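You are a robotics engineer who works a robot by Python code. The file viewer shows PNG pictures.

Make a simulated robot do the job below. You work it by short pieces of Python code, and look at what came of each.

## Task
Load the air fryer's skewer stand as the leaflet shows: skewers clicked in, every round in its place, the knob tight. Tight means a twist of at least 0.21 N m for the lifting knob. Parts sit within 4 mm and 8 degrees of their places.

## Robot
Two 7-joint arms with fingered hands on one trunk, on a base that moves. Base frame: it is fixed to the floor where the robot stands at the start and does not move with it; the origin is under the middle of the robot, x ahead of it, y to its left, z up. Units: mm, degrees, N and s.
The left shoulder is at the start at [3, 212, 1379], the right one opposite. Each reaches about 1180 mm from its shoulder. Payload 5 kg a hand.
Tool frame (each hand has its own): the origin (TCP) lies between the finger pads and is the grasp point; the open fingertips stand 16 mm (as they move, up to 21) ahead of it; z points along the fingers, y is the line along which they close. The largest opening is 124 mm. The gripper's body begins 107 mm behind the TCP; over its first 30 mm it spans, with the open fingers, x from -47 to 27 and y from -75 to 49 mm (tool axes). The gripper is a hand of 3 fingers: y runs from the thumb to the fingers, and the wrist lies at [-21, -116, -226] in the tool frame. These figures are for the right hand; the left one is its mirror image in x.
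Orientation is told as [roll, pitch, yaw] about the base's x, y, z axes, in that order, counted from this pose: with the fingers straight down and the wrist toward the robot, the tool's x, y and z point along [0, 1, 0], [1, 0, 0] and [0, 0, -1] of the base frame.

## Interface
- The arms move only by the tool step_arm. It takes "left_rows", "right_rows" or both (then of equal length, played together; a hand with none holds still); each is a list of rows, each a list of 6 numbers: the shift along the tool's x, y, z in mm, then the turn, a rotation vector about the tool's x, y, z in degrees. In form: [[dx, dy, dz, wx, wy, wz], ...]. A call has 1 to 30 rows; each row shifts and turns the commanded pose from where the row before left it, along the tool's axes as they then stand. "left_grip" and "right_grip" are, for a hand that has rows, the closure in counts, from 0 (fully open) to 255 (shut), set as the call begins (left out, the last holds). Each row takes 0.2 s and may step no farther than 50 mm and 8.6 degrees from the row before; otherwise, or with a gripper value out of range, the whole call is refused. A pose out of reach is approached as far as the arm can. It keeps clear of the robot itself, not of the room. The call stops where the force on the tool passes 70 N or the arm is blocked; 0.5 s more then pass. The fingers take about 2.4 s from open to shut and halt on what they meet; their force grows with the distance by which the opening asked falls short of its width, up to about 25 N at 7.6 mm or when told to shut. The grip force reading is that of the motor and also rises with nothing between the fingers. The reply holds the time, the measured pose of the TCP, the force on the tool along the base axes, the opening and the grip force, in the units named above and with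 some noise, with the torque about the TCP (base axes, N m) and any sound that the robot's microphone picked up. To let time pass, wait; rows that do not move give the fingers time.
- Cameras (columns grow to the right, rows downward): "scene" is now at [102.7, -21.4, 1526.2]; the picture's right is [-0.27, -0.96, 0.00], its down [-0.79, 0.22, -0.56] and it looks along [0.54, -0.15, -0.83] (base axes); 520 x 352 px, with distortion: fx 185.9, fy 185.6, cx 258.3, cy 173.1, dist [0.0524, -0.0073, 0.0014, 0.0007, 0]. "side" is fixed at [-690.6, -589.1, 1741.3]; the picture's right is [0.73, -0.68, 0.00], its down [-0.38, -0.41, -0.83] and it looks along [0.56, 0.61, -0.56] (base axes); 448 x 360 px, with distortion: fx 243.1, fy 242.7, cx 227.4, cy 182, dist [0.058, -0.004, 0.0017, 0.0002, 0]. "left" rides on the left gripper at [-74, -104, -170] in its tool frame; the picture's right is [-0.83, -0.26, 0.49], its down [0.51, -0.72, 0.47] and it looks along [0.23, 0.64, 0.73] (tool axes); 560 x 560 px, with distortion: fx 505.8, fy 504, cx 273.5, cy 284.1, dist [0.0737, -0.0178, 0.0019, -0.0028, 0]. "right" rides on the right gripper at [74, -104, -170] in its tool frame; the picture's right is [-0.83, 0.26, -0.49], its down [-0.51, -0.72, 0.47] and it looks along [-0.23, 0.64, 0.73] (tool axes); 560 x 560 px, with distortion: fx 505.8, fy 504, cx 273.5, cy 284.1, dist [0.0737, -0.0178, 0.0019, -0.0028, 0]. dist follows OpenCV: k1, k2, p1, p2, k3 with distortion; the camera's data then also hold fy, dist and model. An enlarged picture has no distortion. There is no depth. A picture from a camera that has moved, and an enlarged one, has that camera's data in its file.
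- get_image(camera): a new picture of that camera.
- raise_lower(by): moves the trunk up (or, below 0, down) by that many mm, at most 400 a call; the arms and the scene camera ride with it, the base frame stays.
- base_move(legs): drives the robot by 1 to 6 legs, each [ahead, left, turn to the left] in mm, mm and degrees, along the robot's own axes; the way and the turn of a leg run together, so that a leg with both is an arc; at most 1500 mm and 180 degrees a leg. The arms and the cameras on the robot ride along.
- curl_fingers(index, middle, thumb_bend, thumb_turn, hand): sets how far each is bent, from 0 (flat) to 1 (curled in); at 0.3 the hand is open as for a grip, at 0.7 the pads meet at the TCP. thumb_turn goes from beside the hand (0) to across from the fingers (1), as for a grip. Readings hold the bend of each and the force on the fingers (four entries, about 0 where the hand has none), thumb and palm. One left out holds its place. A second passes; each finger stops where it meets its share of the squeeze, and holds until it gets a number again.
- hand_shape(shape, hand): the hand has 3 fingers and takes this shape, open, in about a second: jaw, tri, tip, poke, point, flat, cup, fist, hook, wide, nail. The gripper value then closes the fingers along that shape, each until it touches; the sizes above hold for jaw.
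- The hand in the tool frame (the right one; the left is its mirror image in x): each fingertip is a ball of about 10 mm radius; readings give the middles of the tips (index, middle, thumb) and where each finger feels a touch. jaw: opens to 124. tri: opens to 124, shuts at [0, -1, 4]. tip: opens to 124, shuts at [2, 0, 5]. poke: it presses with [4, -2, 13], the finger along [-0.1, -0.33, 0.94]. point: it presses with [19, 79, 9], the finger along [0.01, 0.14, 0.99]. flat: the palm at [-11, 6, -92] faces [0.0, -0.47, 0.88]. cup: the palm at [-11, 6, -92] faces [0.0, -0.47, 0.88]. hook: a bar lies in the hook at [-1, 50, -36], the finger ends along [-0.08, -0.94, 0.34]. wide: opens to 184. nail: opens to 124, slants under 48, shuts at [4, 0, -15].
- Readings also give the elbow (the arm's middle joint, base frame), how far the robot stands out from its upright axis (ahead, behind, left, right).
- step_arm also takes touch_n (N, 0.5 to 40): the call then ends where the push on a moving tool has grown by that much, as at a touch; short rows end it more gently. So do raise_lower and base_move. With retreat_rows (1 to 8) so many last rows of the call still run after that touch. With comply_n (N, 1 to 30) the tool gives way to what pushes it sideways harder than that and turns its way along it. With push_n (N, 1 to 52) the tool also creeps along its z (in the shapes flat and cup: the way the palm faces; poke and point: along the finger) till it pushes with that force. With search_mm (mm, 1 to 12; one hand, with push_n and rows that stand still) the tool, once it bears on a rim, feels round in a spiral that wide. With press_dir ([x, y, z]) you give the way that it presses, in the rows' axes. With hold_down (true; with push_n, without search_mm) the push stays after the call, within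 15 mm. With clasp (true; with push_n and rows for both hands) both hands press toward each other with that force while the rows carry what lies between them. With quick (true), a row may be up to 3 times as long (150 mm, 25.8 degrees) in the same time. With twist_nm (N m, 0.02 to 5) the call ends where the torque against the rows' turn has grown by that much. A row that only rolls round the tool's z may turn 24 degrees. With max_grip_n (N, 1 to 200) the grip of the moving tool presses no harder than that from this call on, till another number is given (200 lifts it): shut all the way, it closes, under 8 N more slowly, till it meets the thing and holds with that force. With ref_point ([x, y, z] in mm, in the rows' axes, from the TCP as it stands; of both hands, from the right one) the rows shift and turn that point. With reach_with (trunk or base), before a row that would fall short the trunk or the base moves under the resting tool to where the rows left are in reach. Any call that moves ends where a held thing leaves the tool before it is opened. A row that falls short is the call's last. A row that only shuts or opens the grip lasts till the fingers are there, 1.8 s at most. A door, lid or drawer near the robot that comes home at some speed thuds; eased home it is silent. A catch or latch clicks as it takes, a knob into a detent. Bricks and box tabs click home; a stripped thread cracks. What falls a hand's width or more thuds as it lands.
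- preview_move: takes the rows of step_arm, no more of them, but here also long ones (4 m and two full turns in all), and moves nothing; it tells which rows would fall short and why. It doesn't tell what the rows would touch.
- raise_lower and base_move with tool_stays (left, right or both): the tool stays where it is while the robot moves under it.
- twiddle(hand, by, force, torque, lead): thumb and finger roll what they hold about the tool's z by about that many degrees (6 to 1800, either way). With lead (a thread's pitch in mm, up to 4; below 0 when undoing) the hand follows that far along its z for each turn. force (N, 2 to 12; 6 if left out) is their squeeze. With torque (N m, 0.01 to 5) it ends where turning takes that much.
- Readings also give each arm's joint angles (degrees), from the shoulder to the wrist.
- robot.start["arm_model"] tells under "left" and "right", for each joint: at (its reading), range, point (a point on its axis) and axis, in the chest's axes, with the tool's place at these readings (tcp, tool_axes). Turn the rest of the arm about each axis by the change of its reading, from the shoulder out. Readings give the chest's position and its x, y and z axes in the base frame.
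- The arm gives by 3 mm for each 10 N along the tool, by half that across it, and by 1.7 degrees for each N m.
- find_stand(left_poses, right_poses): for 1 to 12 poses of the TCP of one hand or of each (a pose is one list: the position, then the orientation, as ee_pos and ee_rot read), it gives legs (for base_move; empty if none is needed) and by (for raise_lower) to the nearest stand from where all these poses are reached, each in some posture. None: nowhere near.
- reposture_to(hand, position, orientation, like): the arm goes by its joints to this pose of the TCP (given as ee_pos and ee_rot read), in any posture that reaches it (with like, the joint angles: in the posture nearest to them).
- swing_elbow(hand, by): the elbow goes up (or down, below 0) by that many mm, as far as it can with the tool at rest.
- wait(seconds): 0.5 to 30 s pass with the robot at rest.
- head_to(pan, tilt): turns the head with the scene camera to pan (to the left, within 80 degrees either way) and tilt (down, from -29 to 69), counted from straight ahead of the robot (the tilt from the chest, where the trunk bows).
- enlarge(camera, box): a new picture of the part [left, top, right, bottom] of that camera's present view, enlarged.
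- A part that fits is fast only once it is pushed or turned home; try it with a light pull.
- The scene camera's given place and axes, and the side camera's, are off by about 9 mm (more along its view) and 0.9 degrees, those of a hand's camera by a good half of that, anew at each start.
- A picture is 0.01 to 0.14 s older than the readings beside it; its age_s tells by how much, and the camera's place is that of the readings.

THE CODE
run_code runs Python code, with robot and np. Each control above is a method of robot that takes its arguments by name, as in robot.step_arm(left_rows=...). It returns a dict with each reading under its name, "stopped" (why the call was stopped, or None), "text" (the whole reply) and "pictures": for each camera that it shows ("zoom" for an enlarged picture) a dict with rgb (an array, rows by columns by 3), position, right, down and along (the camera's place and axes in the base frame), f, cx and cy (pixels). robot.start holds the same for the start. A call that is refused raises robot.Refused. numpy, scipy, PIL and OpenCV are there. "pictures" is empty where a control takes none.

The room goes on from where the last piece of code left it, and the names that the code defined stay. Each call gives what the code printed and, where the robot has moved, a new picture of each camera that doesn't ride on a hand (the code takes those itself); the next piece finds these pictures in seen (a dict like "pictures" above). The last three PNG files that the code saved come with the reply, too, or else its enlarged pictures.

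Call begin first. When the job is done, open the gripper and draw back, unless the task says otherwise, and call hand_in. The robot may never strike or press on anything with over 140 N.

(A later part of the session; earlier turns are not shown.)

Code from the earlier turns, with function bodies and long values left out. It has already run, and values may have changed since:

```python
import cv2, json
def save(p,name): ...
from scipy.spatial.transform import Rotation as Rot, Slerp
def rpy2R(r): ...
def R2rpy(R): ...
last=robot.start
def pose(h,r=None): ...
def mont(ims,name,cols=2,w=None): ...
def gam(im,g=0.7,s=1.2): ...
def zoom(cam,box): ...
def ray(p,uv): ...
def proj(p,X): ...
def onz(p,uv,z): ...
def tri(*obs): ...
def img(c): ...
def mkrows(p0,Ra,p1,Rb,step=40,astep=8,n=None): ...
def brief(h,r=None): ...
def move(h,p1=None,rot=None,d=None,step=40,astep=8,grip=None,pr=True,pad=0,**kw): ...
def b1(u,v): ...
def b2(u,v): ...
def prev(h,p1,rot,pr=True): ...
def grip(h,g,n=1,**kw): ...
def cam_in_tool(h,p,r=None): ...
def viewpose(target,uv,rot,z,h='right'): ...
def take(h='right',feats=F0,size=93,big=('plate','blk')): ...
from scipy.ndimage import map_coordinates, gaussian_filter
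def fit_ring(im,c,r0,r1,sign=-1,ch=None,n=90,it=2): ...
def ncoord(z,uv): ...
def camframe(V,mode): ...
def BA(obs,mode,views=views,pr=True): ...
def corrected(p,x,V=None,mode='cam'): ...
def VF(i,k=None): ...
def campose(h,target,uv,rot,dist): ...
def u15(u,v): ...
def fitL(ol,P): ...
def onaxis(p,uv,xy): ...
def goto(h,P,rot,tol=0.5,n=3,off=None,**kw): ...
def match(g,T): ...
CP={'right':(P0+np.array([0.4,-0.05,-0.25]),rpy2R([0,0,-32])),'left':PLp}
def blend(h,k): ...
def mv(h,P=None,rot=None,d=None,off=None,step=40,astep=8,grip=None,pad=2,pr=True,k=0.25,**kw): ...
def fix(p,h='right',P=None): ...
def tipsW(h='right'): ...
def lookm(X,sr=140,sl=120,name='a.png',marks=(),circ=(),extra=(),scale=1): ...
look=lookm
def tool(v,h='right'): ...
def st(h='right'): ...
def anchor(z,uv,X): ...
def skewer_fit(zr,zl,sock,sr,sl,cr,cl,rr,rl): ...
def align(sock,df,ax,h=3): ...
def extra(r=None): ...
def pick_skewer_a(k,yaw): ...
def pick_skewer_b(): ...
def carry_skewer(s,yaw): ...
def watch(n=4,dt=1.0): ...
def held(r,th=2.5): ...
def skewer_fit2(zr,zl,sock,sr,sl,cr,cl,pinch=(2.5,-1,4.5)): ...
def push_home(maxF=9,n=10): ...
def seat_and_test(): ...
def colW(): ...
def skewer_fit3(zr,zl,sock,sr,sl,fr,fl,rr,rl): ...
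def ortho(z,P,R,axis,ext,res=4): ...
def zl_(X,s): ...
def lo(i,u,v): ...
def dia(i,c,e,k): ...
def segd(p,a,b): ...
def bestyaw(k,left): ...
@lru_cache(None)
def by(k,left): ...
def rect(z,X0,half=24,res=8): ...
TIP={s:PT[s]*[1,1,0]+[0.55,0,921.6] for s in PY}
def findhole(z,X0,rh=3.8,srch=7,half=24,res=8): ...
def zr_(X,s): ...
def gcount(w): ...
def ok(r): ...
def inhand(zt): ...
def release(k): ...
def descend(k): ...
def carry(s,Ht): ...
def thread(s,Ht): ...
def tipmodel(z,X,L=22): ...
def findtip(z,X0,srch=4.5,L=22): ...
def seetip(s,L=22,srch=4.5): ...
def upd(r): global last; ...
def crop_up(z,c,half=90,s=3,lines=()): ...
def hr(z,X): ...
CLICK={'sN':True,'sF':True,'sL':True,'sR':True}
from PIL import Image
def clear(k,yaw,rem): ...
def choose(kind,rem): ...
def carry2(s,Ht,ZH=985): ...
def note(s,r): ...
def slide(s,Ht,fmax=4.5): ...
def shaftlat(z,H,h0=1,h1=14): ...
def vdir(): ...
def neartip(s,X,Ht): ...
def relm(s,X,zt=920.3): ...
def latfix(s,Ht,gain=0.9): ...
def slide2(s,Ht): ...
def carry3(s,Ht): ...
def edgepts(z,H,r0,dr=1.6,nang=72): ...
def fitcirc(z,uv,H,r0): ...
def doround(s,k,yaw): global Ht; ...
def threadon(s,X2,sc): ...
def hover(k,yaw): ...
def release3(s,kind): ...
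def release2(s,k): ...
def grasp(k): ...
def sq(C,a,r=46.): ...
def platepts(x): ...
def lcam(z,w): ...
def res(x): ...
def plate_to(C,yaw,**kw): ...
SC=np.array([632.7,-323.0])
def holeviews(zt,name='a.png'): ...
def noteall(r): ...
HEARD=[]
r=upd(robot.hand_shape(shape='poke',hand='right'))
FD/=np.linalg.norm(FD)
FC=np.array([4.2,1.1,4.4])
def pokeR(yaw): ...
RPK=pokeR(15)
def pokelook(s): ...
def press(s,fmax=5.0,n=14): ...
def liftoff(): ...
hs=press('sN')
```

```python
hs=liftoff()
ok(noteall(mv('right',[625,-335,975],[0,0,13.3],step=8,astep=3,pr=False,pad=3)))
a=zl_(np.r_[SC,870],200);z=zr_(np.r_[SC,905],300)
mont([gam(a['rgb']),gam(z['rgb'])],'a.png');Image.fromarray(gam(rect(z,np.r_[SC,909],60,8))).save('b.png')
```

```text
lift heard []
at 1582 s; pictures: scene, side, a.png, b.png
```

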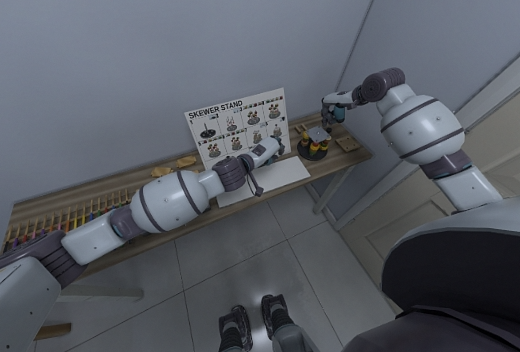

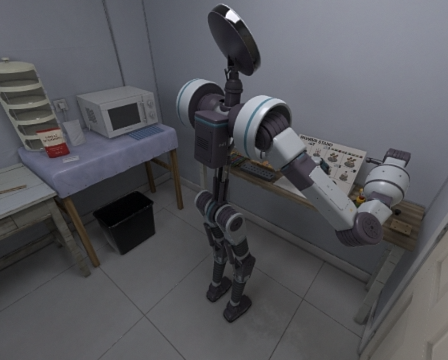

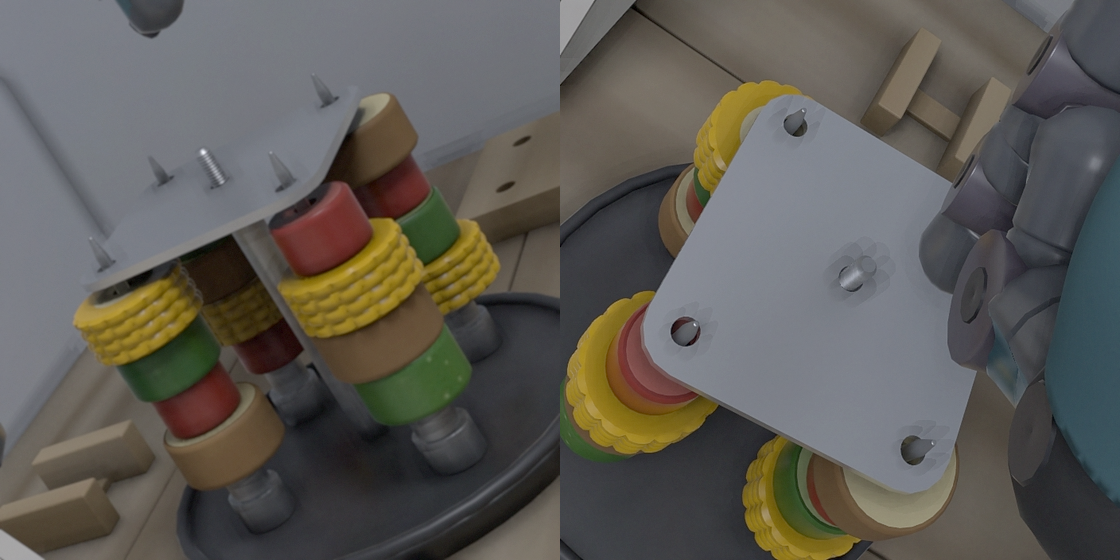

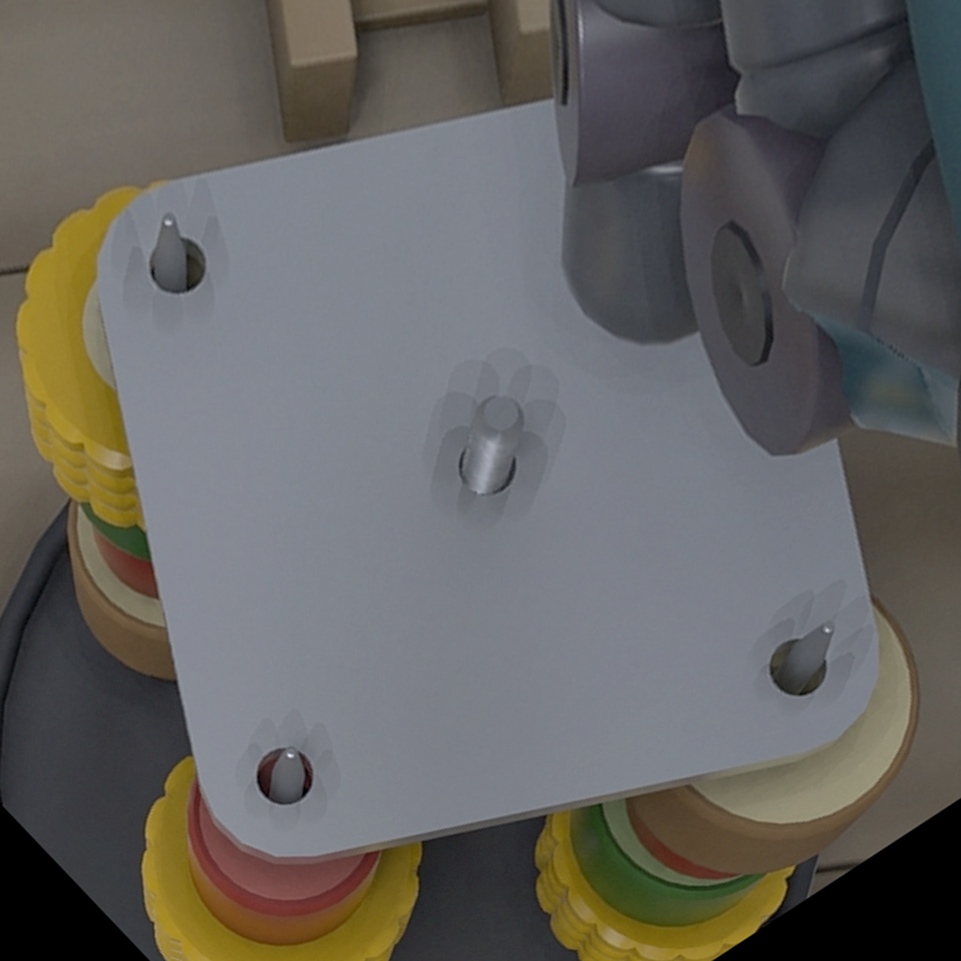

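```python
CLICK={s_:False for s_ in CLICK}
def aim(s,yaw=15,X0=None):
    X0=TIP[s] if X0 is None else X0
    P,R=CP['right'];C=P+R@FC
    if C[2]<942:ok(noteall(mv('right',d=[0,0,944-C[2]],step=5,pr=False,pad=0)))
    ok(noteall(mv('right',np.r_[X0[:2],946],pokeR(yaw),off=FC,step=8,astep=3,pr=False,pad=0)))
    ok(noteall(mv('right',np.r_[X0[:2],939],off=FC,step=3,pr=False,pad=4,k=0.15)))
    X,sc,vt=findtip(zr_(X0,93),np.r_[X0[:2],920.3],L=9,srch=3.5);print(s,'tip',X,X[:2]-X0[:2],round(sc,1),'read-CP',np.array(last['right_ee_pos'])-CP['right'][0],last['right_fingertips'][0])
    if sc<2.3:X=np.r_[X0[:2],920.3]
    X=0.75*X+0.25*np.r_[X0[:2],920.3]
    ok(noteall(mv('right',np.r_[X[:2],931.5],off=FC,step=2,pr=False,pad=4,k=0)))
    zl=zl_(np.r_[X[:2],925],93);u,v_=proj(zl,np.r_[X[:2],925]);C=CP['right'][0]+CP['right'][1]@FC
    e1=np.cross(zl['along'],[0,0,1]);e1/=np.linalg.norm(e1)
    a=crop_up(zl,(int(np.clip(u,140,420)),int(np.clip(v_,140,420))),140,2,[np.r_[X[:2],h] for h in np.arange(912,932,1.)]+[C+9.3*(np.cos(t)*e1+np.sin(t)*np.array([0,0,1.])) for t in np.linspace(0,6.28,40)])
    mont([cv2.resize(vt,(560,560)),a],'a.png');return X
def press(s,fmax=2.7,n=14):
    F0=np.array(last['right_mean force']);F0=0.5*F0;hs=[]
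    for i in range(n):
        r=noteall(mv('right',d=[0,0,-0.5],step=1,pr=False,pad=3,k=0));F=np.array(r['right_mean force'])-F0;C=CP['right'][0]+CP['right'][1]@FC
        if F[2]>0.6 or r.get('heard'):print(round(C[2],1),r['right_ee_pos'],F,r['right_finger forces'][0],r.get('right_touch'),r['right_fingertips'][0],r.get('heard'))
        if r.get('heard'):hs.append(r['heard'])
        if r['stopped'] or F[2]>fmax or r.get('heard') or C[2]<926.3 or (np.hypot(*F[:2])>1.0 and r.get('right_touch')):break
    return hs
def liftoff():
    r=ok(noteall(mv('right',d=[0,0,9],step=1.5,pr=False,pad=3,k=0)));print('lift heard',r.get('heard'));return r.get('heard')
X=aim('sN')
```

```text
sN tip [ 593.86 -299.02  920.3 ] [ 0.36 -0.37] 2.5 read-CP [ 0.63  0.44 -0.46] [4.3, 1.0, 4.2]
at 1587 s; pictures: scene, side, a.png
```

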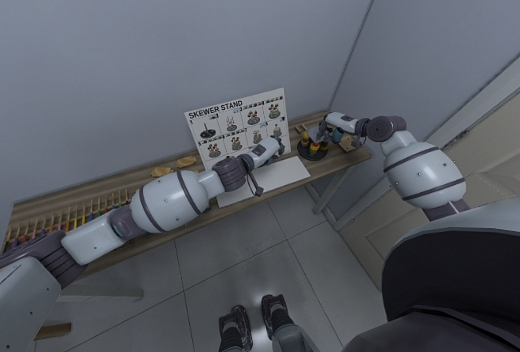

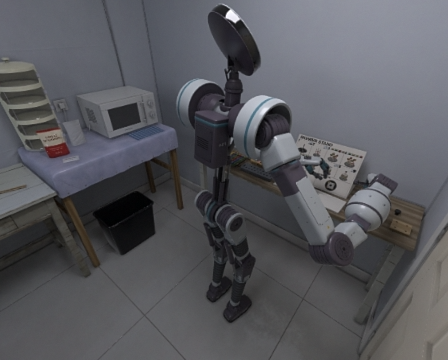

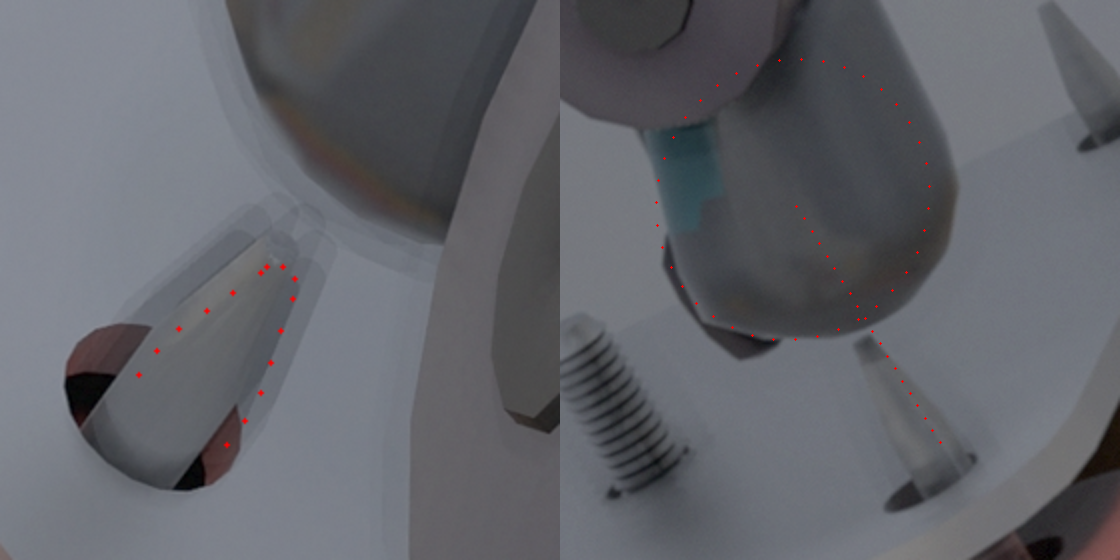

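```python
def aimlook():
    P,R=CP['right'];C=P+R@FC;out=[]
    for z,hf,sc_ in ((zr_(C-[0,0,8],93),280,1),(zl_(C-[0,0,8],93),140,2)):
        d=C-z['position'];d/=np.linalg.norm(d);e1=np.cross(d,[0,0,1]);e1/=np.linalg.norm(e1);e2=np.cross(e1,d)
        u,v_=proj(z,C-[0,0,8])
        out.append(crop_up(z,(int(np.clip(u,hf,560-hf)),int(np.clip(v_,hf,560-hf))),hf,sc_,[C-[0,0,h] for h in np.arange(0,23,1.)]+[C+10*(np.cos(t)*e1+np.sin(t)*e2) for t in np.linspace(0,6.28,48)]))
        print('right dir',e1[:2],'px/mm',round(sc_*z['f']/((C-z['position'])@z['along']),1))
    mont(out,'a.png')
ok(noteall(mv('right',d=[1.4,0.9,0.5],pr=False,pad=4,k=0)));aimlook()
```

```text
right dir [-0.07 -1.  ] px/mm 14.7
right dir [-0.82 -0.57] px/mm 15.0
at 1588 s; pictures: scene, side, a.png
```

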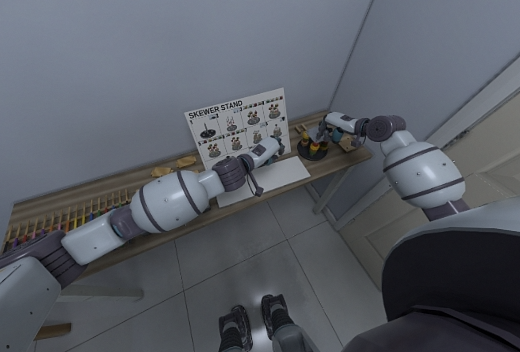

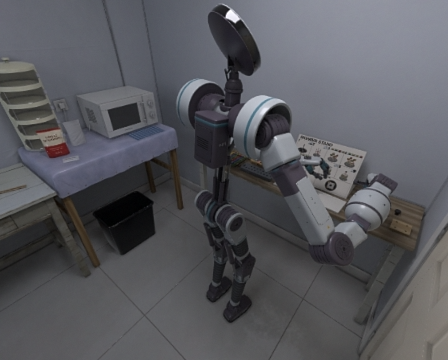

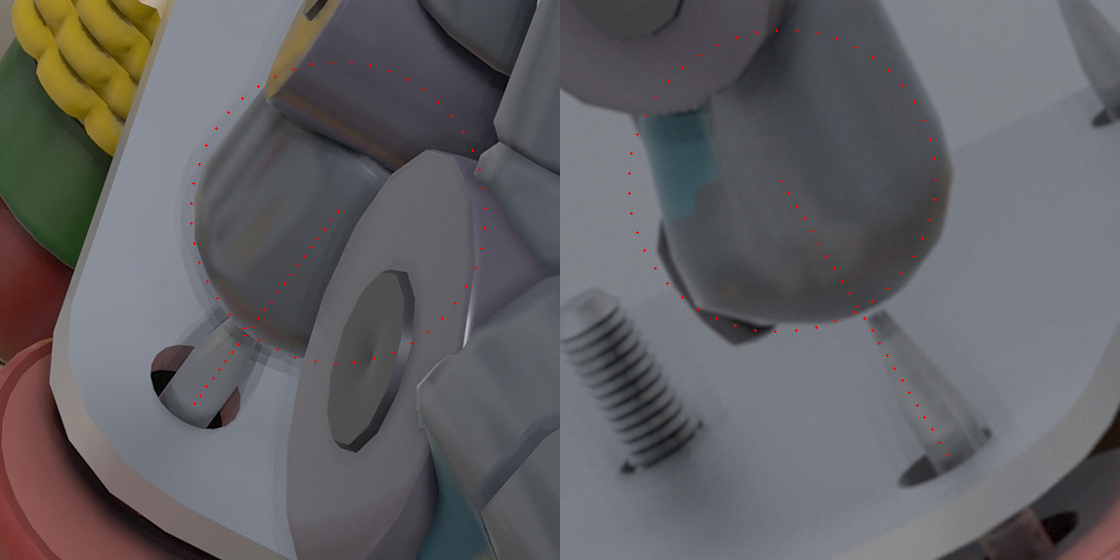

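```python
hs=press('sN');h2=liftoff();print(hs,h2)
if 'snap' in str(hs) and not h2:CLICK['sN']=True
print(CLICK,CP['right'][0]+CP['right'][1]@FC)
```

```text
929.5 [592.9, -303.7, 932.4] [0.08 0.28 0.97] 1.0 [[4.2, -1.1, 12.6], None, None] [4.2, 1.7, 3.9] None
  >> heard: snap
929.0 [592.8, -303.7, 932.1] [-0.23 -0.21  2.16] 2.1 [[3.4, -2.3, 11.7], None, None] [3.9, 0.5, 4.1] snap
lift heard None
['snap'] None
{'sN': True, 'sF': False, 'sL': False, 'sR': False} [ 595.17 -298.03  938.  ]
at 1596 s; pictures: scene, side
```

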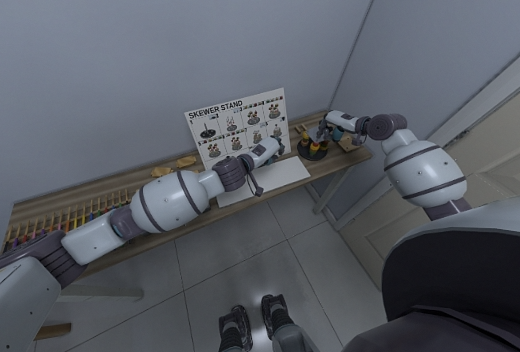

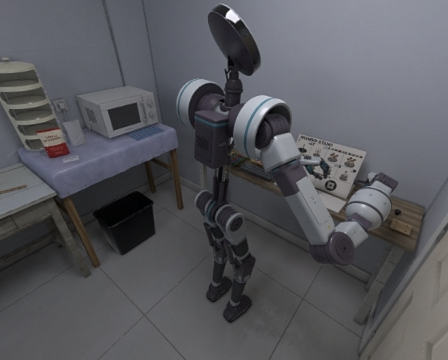

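```python
AIM={'sN':np.array([595.17,-298.03])}
def goto_tip(xy):
    ok(noteall(mv('right',d=[0,0,944-(CP['right'][0]+CP['right'][1]@FC)[2]],step=5,pr=False,pad=0)))
    ok(noteall(mv('right',np.r_[xy,944],pokeR(15),off=FC,step=8,astep=3,pr=False,pad=0,k=0.1)))
    ok(noteall(mv('right',np.r_[xy,932.2],off=FC,step=2,pr=False,pad=4,k=0)));print(np.array(last['right_ee_pos'])-CP['right'][0],last['stands out'])
    aimlook()
goto_tip(TIP['sL'][:2]+[1.7,0.6])
```

```text
[0.24 0.57 0.55] [705.0, 260.0, 477.0, 635.0]
right dir [-0.07 -1.  ] px/mm 14.7
right dir [-0.74 -0.68] px/mm 13.8
at 1601 s; pictures: scene, side, a.png
```

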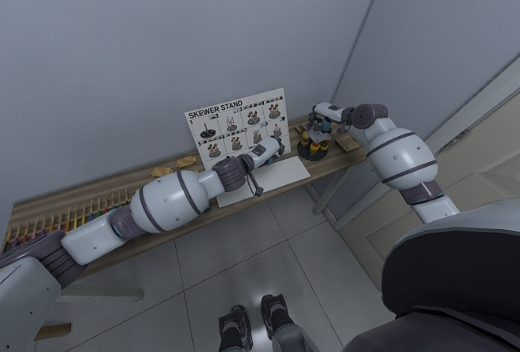

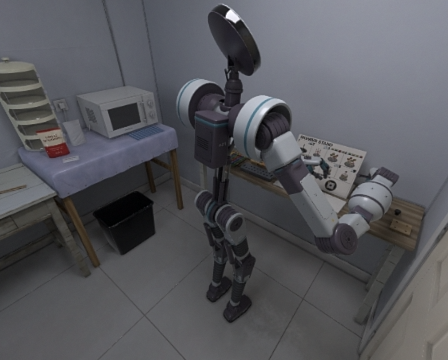

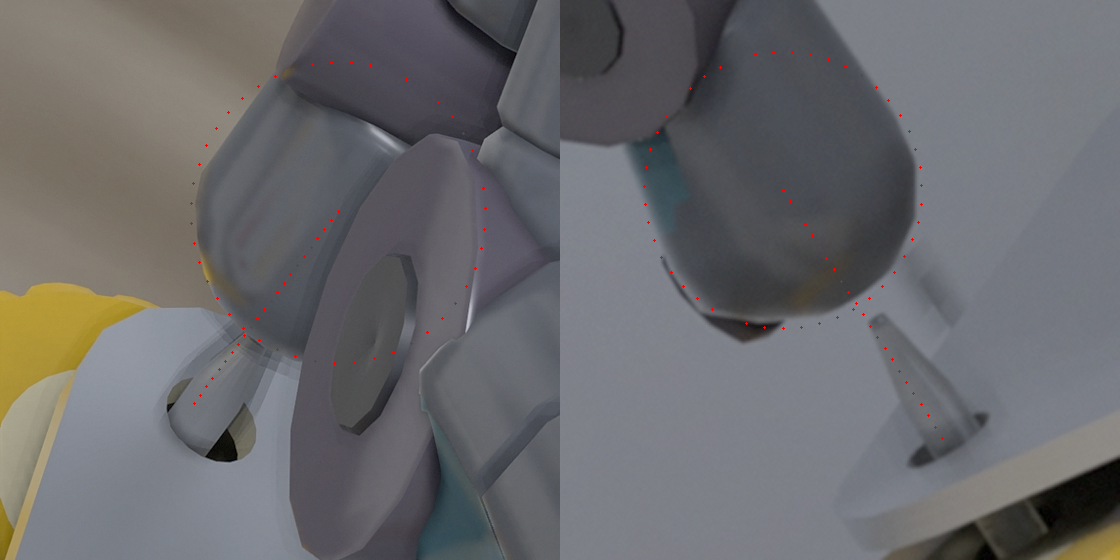

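```python
def dopress(s,e):
    ok(noteall(mv('right',d=[e[0],e[1],-1],pr=False,pad=3,k=0)))
    hs=press(s);h2=liftoff();AIM[s]=(CP['right'][0]+CP['right'][1]@FC)[:2]
    if 'snap' in str(hs) and 'pop' not in str(hs) and not h2:CLICK[s]=True
    print(hs,h2,CLICK,AIM[s]-TIP[s][:2])
dopress('sL',[-0.4,-0.4])
goto_tip(TIP['sF'][:2]+[1.3,0.3])
```

```text
929.2 [655.5, -288.8, 932.2] [0.19 0.09 0.67] 0.7 [[4.6, -1.1, 11.8], None, None] [3.9, 0.9, 4.4] None
928.7 [655.4, -288.8, 931.8] [ 0.01 -0.18  1.42] 1.5 [[4.1, -1.4, 11.6], None, None] [3.9, 0.9, 4.4] None
928.2 [655.3, -288.8, 931.8] [-0.18 -0.1   1.4 ] 1.6 [[3.6, -0.5, 12.6], None, None] [3.9, 0.9, 4.4] None
  >> heard: snap
927.7 [656.0, -289.7, 931.7] [ 1.26 -0.3   3.18] 6.3 [[3.6, -1.3, 11.9], None, None] [5.8, -3.6, 1.4] snap
lift heard None
['snap'] None {'sN': True, 'sF': False, 'sL': True, 'sR': False} [1.3 0.2]
[-0.25  0.24 -0.55] [720.0, 260.0, 476.0, 680.0]
right dir [-0.07 -1.  ] px/mm 14.7
right dir [-0.78 -0.63] px/mm 12.3
at 1616 s; pictures: scene, side, a.png
```

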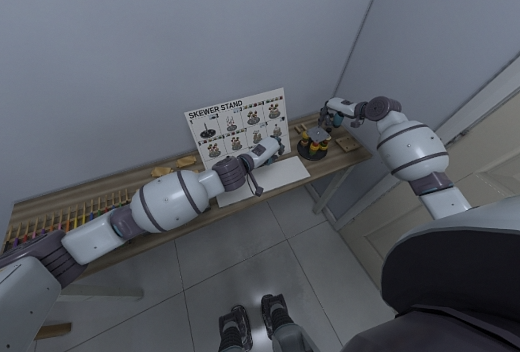

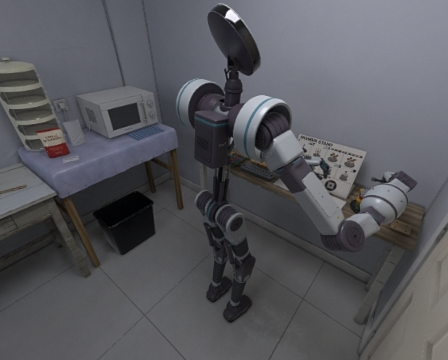

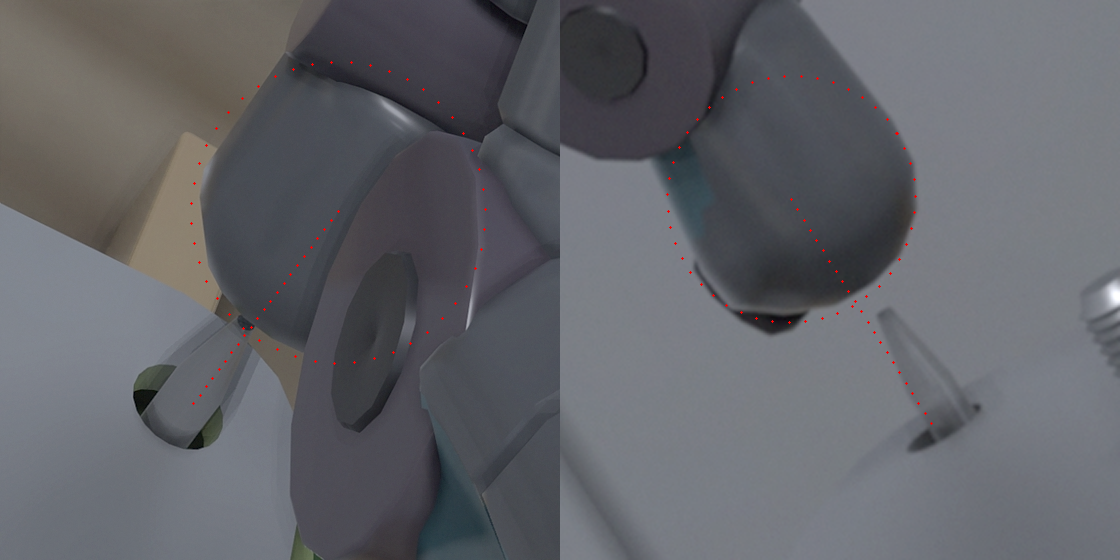

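```python
ok(noteall(mv('right',d=[-2.0,0.4,-0.3],pr=False,pad=4,k=0)));aimlook();print(last['right_fingertips'][0])
```

```text
right dir [-0.07 -1.  ] px/mm 14.7
right dir [-0.78 -0.63] px/mm 12.4
[2.9, 1.9, 4.0]
at 1617 s; pictures: scene, side, a.png
```

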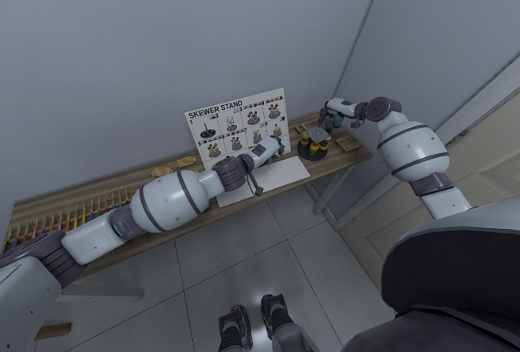

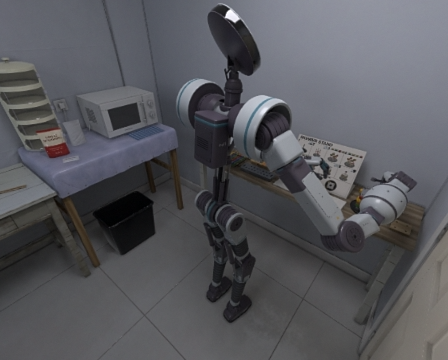

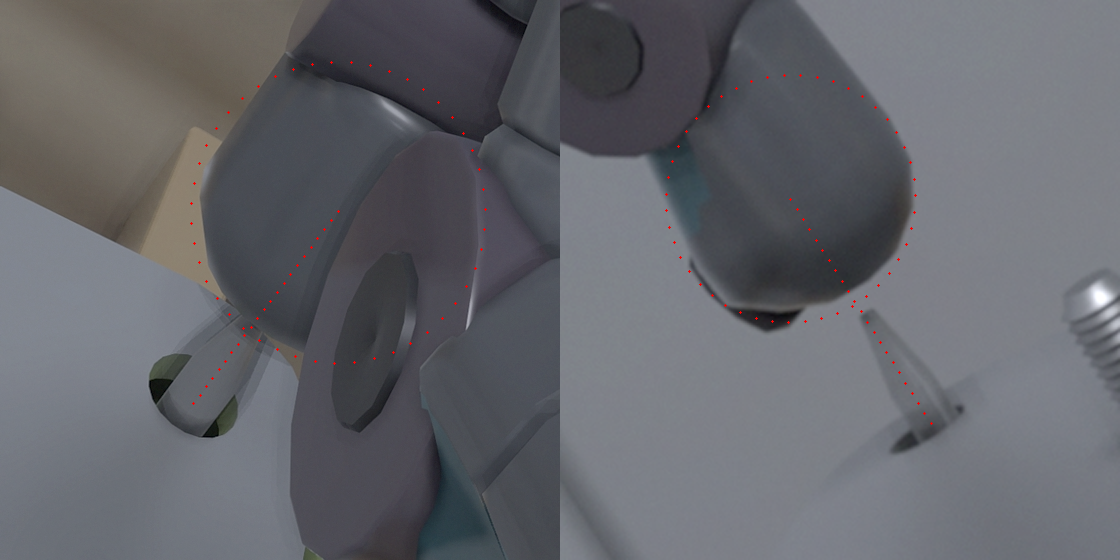

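```python
dopress('sF',[-0.3,0])
goto_tip(TIP['sR'][:2]+[0.5,0.3])
```

```text
>> heard: snap
928.4 [669.9, -351.8, 932.2] [ 0.56 -0.01  1.08] 1.5 [[4.4, -4.7, 9.7], None, None] [5.2, -4.2, 2.4] snap
lift heard None
['snap'] None {'sN': True, 'sF': True, 'sL': True, 'sR': False} [-1.   0.7]
[ 0.15  0.07 -0.35] [655.0, 260.0, 476.0, 695.0]
right dir [-0.07 -1.  ] px/mm 14.7
right dir [-0.85 -0.52] px/mm 13.4
at 1630 s; pictures: scene, side, a.png
```

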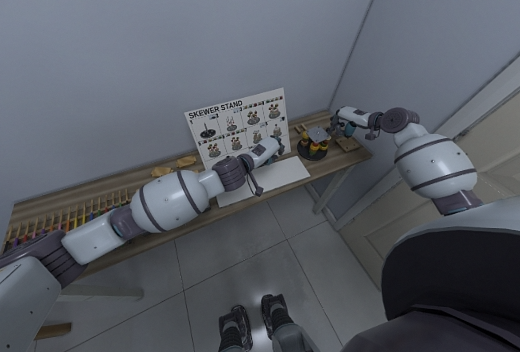

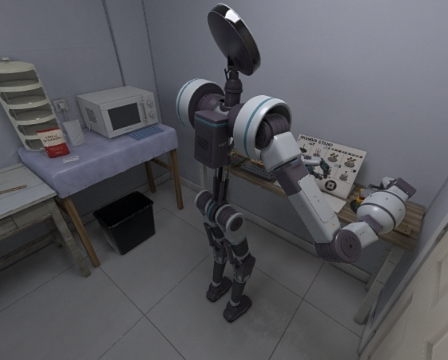

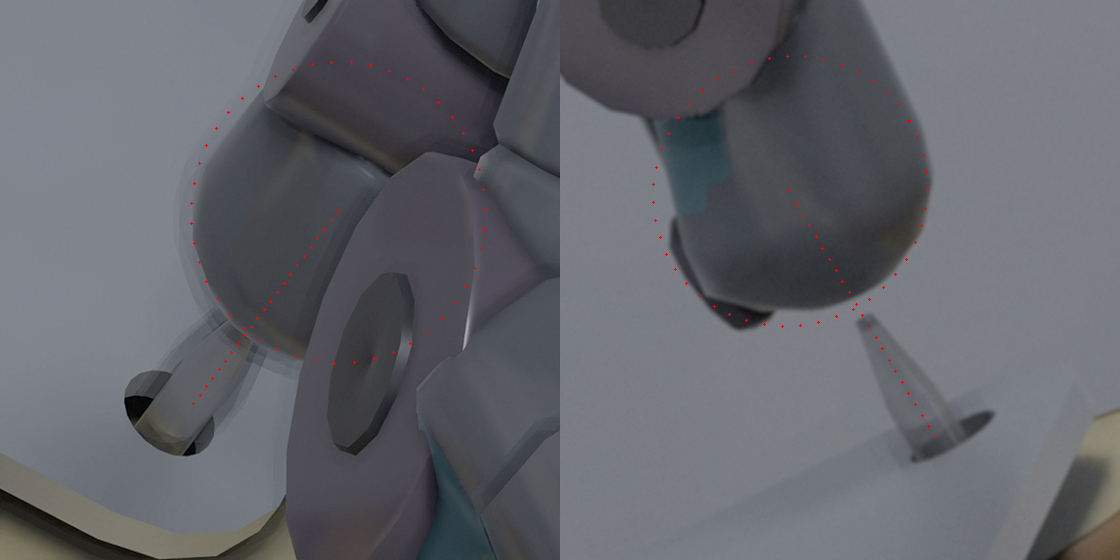

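```python
dopress('sR',[0.3,0.1])
print(HEARD)
ok(noteall(mv('right',d=[0,0,35],step=8,pr=False,pad=0)))
ok(noteall(mv('right',[625,-335,975],[0,0,13.3],step=8,astep=3,pr=False,pad=3)))
z=zr_(np.r_[SC,905],300);Image.fromarray(gam(rect(z,np.r_[SC,909],60,8))).save('b.png')
for n in 'CLNR':
    H,sc,v=findhole(z,np.r_[SC,909]+(sq(np.zeros(3),12.5)[n] if n!='C' else 0),rh=3.5,srch=3,half=12);print(n,H,round(sc,1))
```

```text
929.2 [607.6, -367.8, 932.1] [-0.32 -0.33  1.11] 0.8 [[4.6, -1.7, 11.6], None, None] [3.9, 1.6, 4.2] None
  >> heard: snap
928.7 [607.4, -367.8, 931.6] [-0.41  0.11  1.6 ] 1.9 [[3.6, -1.0, 11.8], None, None] [3.8, 3.3, 3.3] snap
lift heard None
['snap'] None {'sN': True, 'sF': True, 'sL': True, 'sR': True} [0.8 0.4]
[(1541.0, 'pop, pop'), (1544.7, 'pop'), (1571.3, 'pop'), (1593.9, 'snap'), (1608.5, 'snap'), (1622.8, 'snap'), (1635.2, 'snap')]
C [ 631.7  -322.12  909.  ] 2.6
L [ 657.17 -283.33  909.  ] 5.5
N [ 593.4  -297.28  909.  ] 5.9
R [ 606.73 -360.8   909.  ] 5.2
at 1641 s; pictures: scene, side, b.png
```

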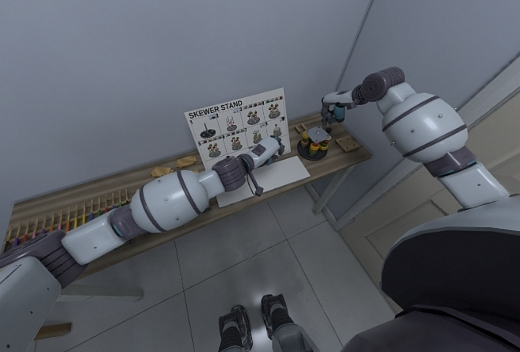

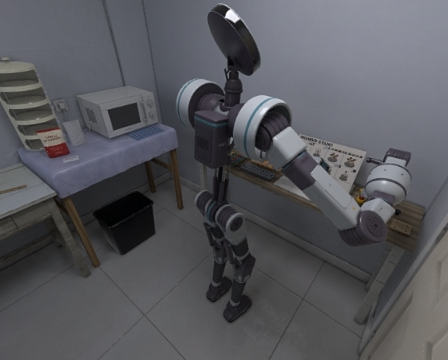

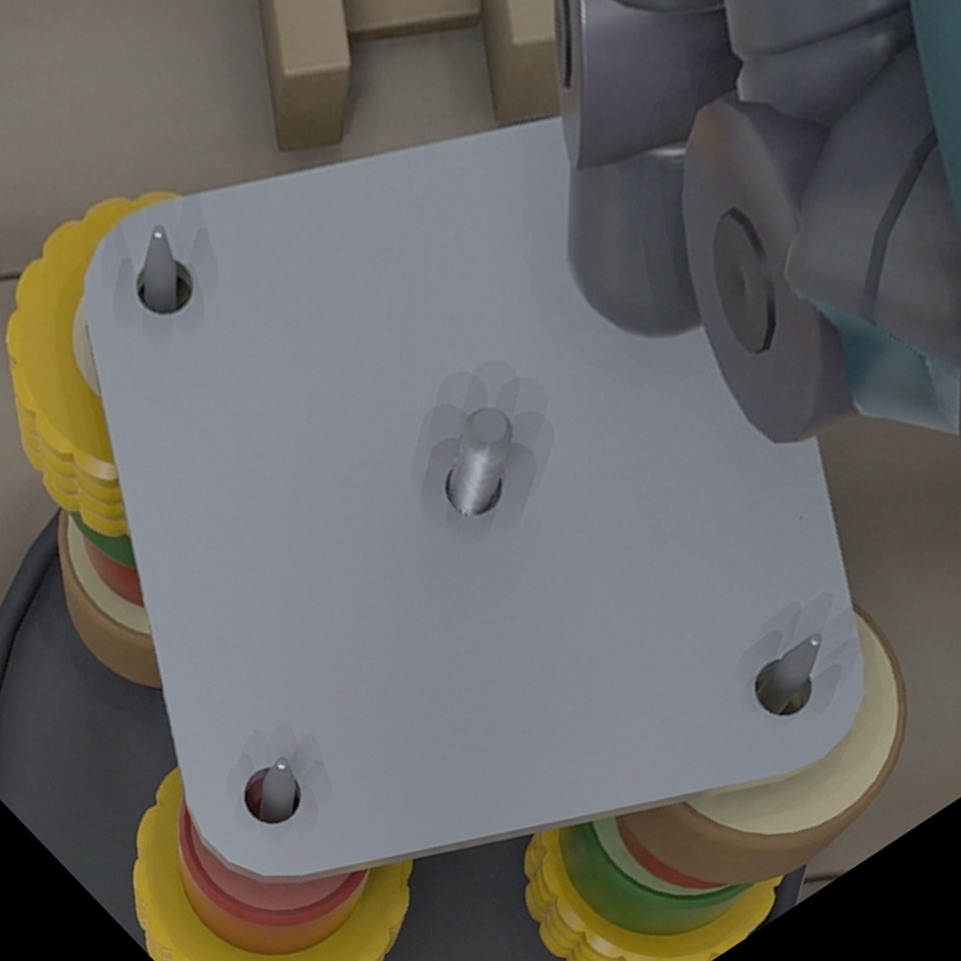

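```python
KN=np.array([720,-458.4,823.7])
r=upd(robot.hand_shape(shape='tip',hand='right'))
ok(noteall(mv('right',[680,-420,965],[0,0,-8],step=15,astep=5,grip=gcount(42),pr=False,pad=2)));print(last['stands out'])
ok(noteall(mv('right',[712,-470,900],[0,0,-8],step=10,pr=False,pad=4,touch_n=4)));print(last['stands out']);st()
k1=zr_(KN,130)
ok(noteall(mv('right',[735,-480,865],[0,0,-8],step=6,pr=False,pad=4,touch_n=3)));print(last['stands out'])
k2=zr_(KN,140);k3=zl_(KN-[0,0,10],93)
mont([gam(k1['rgb']),gam(k2['rgb']),gam(k3['rgb'])],'a.png')
```

```text
[744.0, 260.0, 476.0, 671.0]
[776.0, 260.0, 476.0, 692.0]
right t=1648.1 pos=[711.5, -470.5, 898.8] rot=[-0.1, -0.1, -8.0] F=[-0.3, -0.2, 0.6] T=[0.01, 0.0, 0.02] w=42.3 gf=0.1 stop=None ff [0.1, 0.1, 0.1, 0.0, 0.0, 0.1] tips [[0.9, 31.4, 5.1], [-12.9, -4.1, -57.1], [-0.5, -32.6, 4.7]] meanF [0.02, -0.14, 0.25]
[799.0, 260.0, 476.0, 694.0]
at 1651 s; pictures: scene, side, a.png
```

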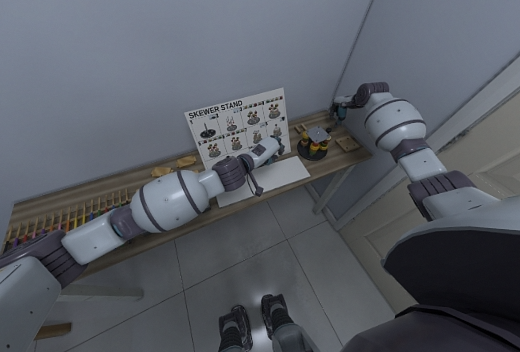

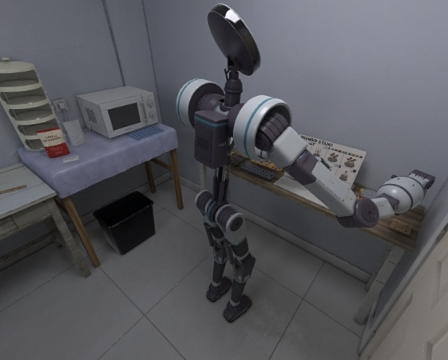

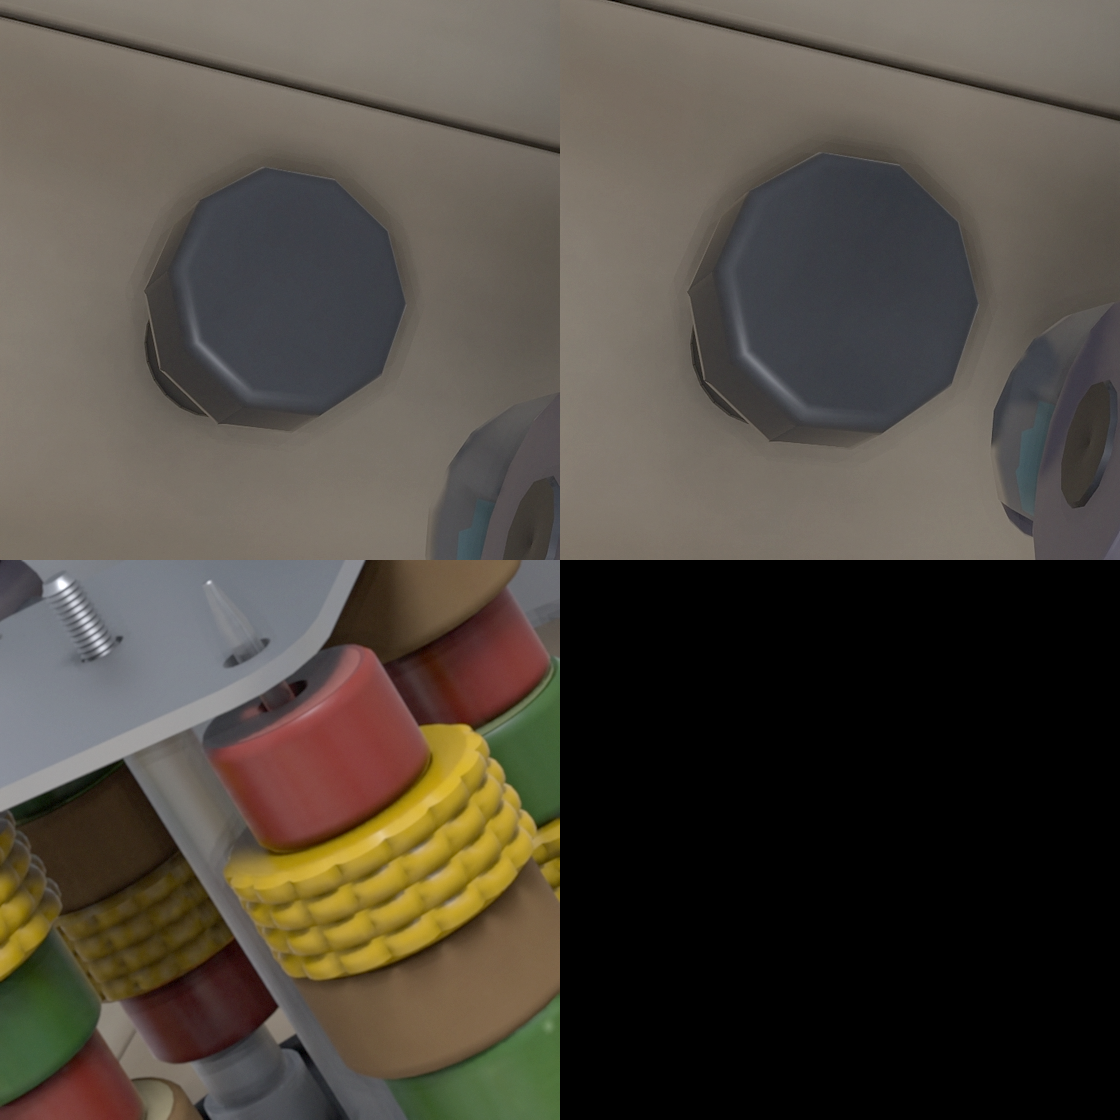

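```python
V2=np.array([(822,152),(899,164),(959,222),(978,303),(950,384),(886,433),(802,424),(741,362),(718,273),(751,192)],float)-[560,0]
V1=np.array([(267,167),(335,179),(388,231),(406,303),(382,374),(323,415),(248,406),(192,352),(172,273),(201,200)],float)
for zt in (822,823.7,826):
    for z,V in ((k1,V1),(k2,V2)):
        W=np.array([onz(z,q,zt) for q in V]);c=W.mean(0);print(zt,c,'R',np.linalg.norm(W-c,axis=1).mean().round(2),'vertex angle mod 36',np.round(np.degrees(np.angle(np.mean(np.exp(10j*np.arctan2(W[:,1]-c[1],W[:,0]-c[0]))))/10),1))
W=np.array([onz(k2,q,823.7) for q in V2])
for i,q in ((6,(770-560,441)),(7,(704-560,377)),(8,(688-560,291)),(5,(849-560,447))):
    hs=np.arange(0,20,0.1);e=[np.linalg.norm(proj(k2,W[i]-[0,0,h])-q) for h in hs];print(hs[np.argmin(e)],round(min(e),1))
Image.fromarray(gam(rect(k2,W.mean(0),30,14))).save('a.png')
```

```text
822 [ 720.85 -460.68  822.  ] R 15.04 vertex angle mod 36 -6.5
822 [ 720.7  -460.46  822.  ] R 15.0 vertex angle mod 36 -6.5
823.7 [ 720.17 -460.14  823.7 ] R 14.94 vertex angle mod 36 -6.5
823.7 [ 720.09 -459.92  823.7 ] R 14.88 vertex angle mod 36 -6.5
826 [ 719.25 -459.42  826.  ] R 14.8 vertex angle mod 36 -6.5
826 [ 719.28 -459.18  826.  ] R 14.72 vertex angle mod 36 -6.5
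9.3 0.6
10.3 7.6
9.0 3.9
9.700000000000001 4.0
at 1651 s; pictures: a.png
```

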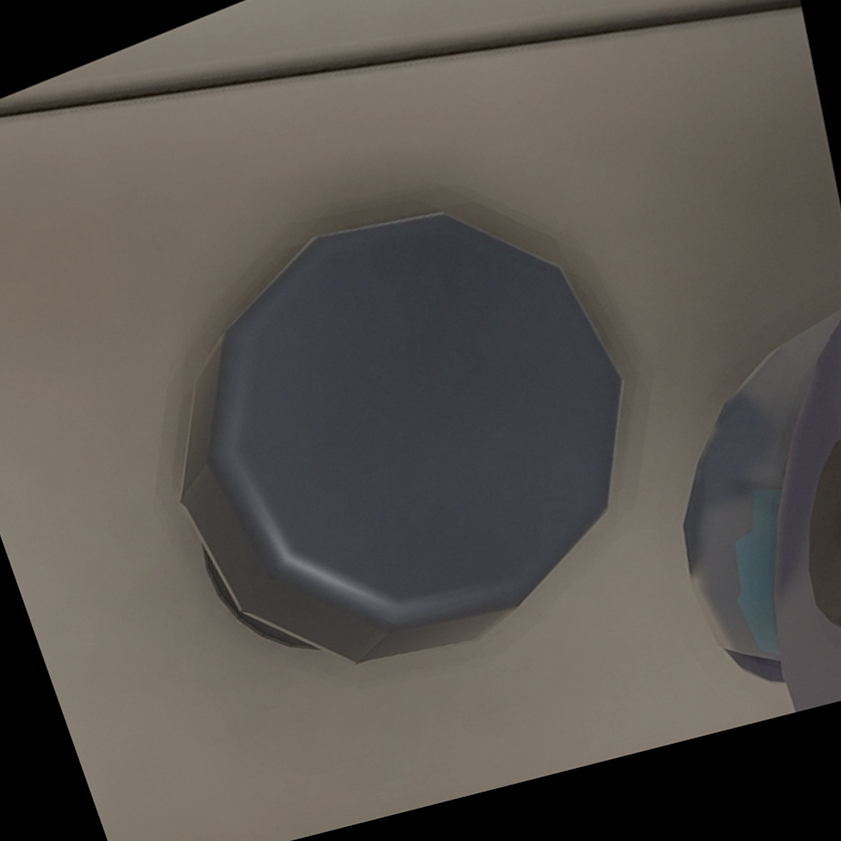

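```python
KN=np.array([720.1,-460.0,823.7])
ok(noteall(mv('right',d=[0,0,25],step=8,pr=False,pad=0)))
upd(robot.hand_shape(shape='tri',hand='right'))
grip('right',gcount(37),n=8)
ok(noteall(mv('right',KN+[0,0,28],[0,0,11.5],off=[0,0.7,0],step=6,astep=3,pr=False,pad=4,touch_n=3)));print(last['stands out']);st()
def findknob(z,X0,ang,srch=4):
    g=gaussian_filter(z['rgb'].astype(float),(1,1,0));res=8;im=gaussian_filter(rect(z,X0,26,res).astype(float),(1,1,0));c0=26*res
    d=X0-z['position'];va=np.degrees(np.arctan2(d[1],d[0]))
    o=np.arange(-srch*res,srch*res+1,1.);U,V=np.meshgrid(o,o);best=None
    for a0 in (ang if np.ndim(ang) else [ang]):
        S=0;n=0;pts=[]
        for k_ in range(10):
            a=a0+36*k_
            if abs((a-va+180)%360-180)>100:continue
            nn=np.array([np.cos(np.radians(a)),np.sin(np.radians(a))]);tt=np.array([-nn[1],nn[0]])
            for t in (-3.5,-1.2,1.2,3.5):
                f=lambda r_:np.stack([map_coordinates(im[...,c],[c0-(r_*nn[0]+t*tt[0])*res+V,c0-(r_*nn[1]+t*tt[1])*res+U],order=1) for c in range(3)],-1)
                S=S+np.sqrt(np.minimum(np.abs(f(14.5)-f(13.9)).mean(-1),25));n+=1;pts.append(14.2*nn+t*tt)
        S/=n;i,j=np.unravel_index(S.argmax(),S.shape)
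        if best is None or S.max()>best[1]:best=(X0+[-o[i]/res,-o[j]/res,0],S.max(),a0,pts)
    X,sc,a0,pts=best;v=gam(rect(z,X0,26,res)).copy()
    for q in pts:cv2.circle(v,(int(c0-(X[1]-X0[1]+q[1])*res),int(c0-(X[0]-X0[0]+q[0])*res)),1,(255,0,0),-1)
    return X,sc,a0,v
X,sc,a0,v=findknob(zr_(KN,140),KN,np.arange(5.5,18,2));print(X,X-KN,sc,a0);mont([v],'a.png')
```

```text
[799.0, 260.0, 476.0, 726.0]
right t=1658.9 pos=[719.2, -460.2, 851.5] rot=[0.1, 0.1, 11.1] F=[0.0, 0.0, -0.1] T=[0.01, 0.02, 0.01] w=35.1 gf=0.1 stop=None ff [0.0, 0.0, 0.0, 0.1, 0.0, 0.0] tips [[12.5, 28.0, 5.0], [-13.3, 27.9, 3.4], [0.3, -29.6, 3.9]] meanF [0.14, 0.29, -0.1]
[ 720.73 -460.75  823.7 ] [ 0.62 -0.75  0.  ] 4.558512809069343 11.5
at 1659 s; pictures: scene, side, a.png
```

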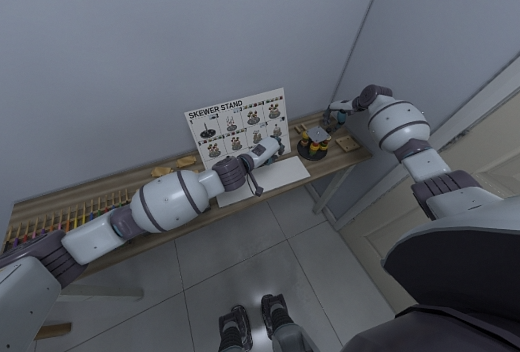

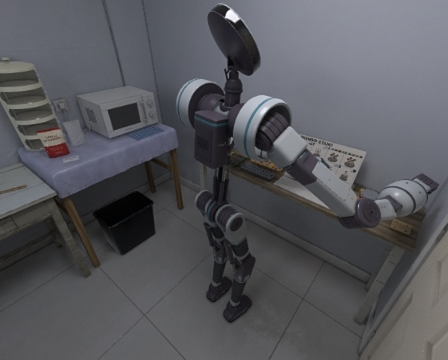

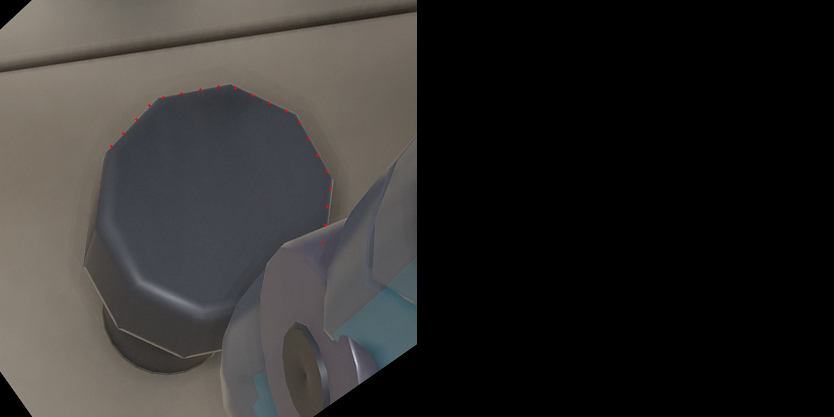

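```python
KN=0.7*X+0.3*KN
ok(noteall(mv('right',np.r_[KN[:2],823.8],off=[0,0.7,0],step=2.5,pr=False,pad=3,touch_n=2.5,k=0.1)));st()
r=noteall(grip('right',gcount(12),n=7,max_grip_n=11));st();print(r.get('right_touch'),np.array(r['right_ee_pos'])-CP['right'][0]);held(r,1.5)
r=held(noteall(mv('right',d=[0,0,30],step=4,pr=False,pad=4)),1.5);st();print(r.get('right_touch'))
P,R=CP['right'];z=zr_(P,150);X,sc,a0,v=findknob(z,P+[0,0,-0.1],np.arange(3.5,20,2));print(R.T@(X-P),sc,a0)
mont([gam(z['rgb']),cv2.resize(v,(560,560))],'a.png')
```

```text
right t=1662.1 pos=[720.6, -461.6, 823.5] rot=[0.1, 0.1, 11.0] F=[0.5, 0.0, 0.1] T=[0.02, 0.01, 0.0] w=35.1 gf=0.1 stop=None ff [0.1, 0.0, 0.0, 0.0, 0.0, 0.1] tips [[12.5, 28.0, 5.0], [-13.3, 27.9, 3.4], [0.3, -29.6, 3.9]] meanF [-0.1, 0.0, -0.01]
right t=1664.3 pos=[720.5, -461.7, 823.4] rot=[0.1, 0.1, 11.0] F=[-0.9, -0.2, -0.3] T=[-0.01, 0.0, -0.01] w=20.4 gf=9.8 stop=None ff [5.6, 3.6, 0.0, 0.0, 9.4, 0.0] tips [[13.0, 20.9, 6.1], [-12.3, 19.5, 4.8], [0.0, -20.3, 2.9]] meanF [0.04, 0.11, 0.19]
[[9.3, 14.7, 6.1], [-7.5, 14.5, 5.0], [1.3, -12.7, 4.3]] [ 0.57 -0.94 -0.37]
right t=1666.8 pos=[719.5, -460.7, 853.5] rot=[0.1, 0.1, 11.1] F=[0.6, -0.1, 0.2] T=[-0.01, 0.03, -0.03] w=19.2 gf=10.7 stop=None ff [8.1, 3.6, 0.0, 0.0, 9.4, 0.0] tips [[13.0, 20.9, 6.1], [-12.4, 17.8, 5.4], [0.2, -20.4, 4.6]] meanF [0.03, 0.14, -0.2]
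[[9.1, 15.0, 6.9], [-8.0, 14.3, 5.2], [0.8, -12.2, 4.6]]
[0.74 3.33 0.1 ] 3.749345772459619 15.5
at 1667 s; pictures: scene, side, a.png
```

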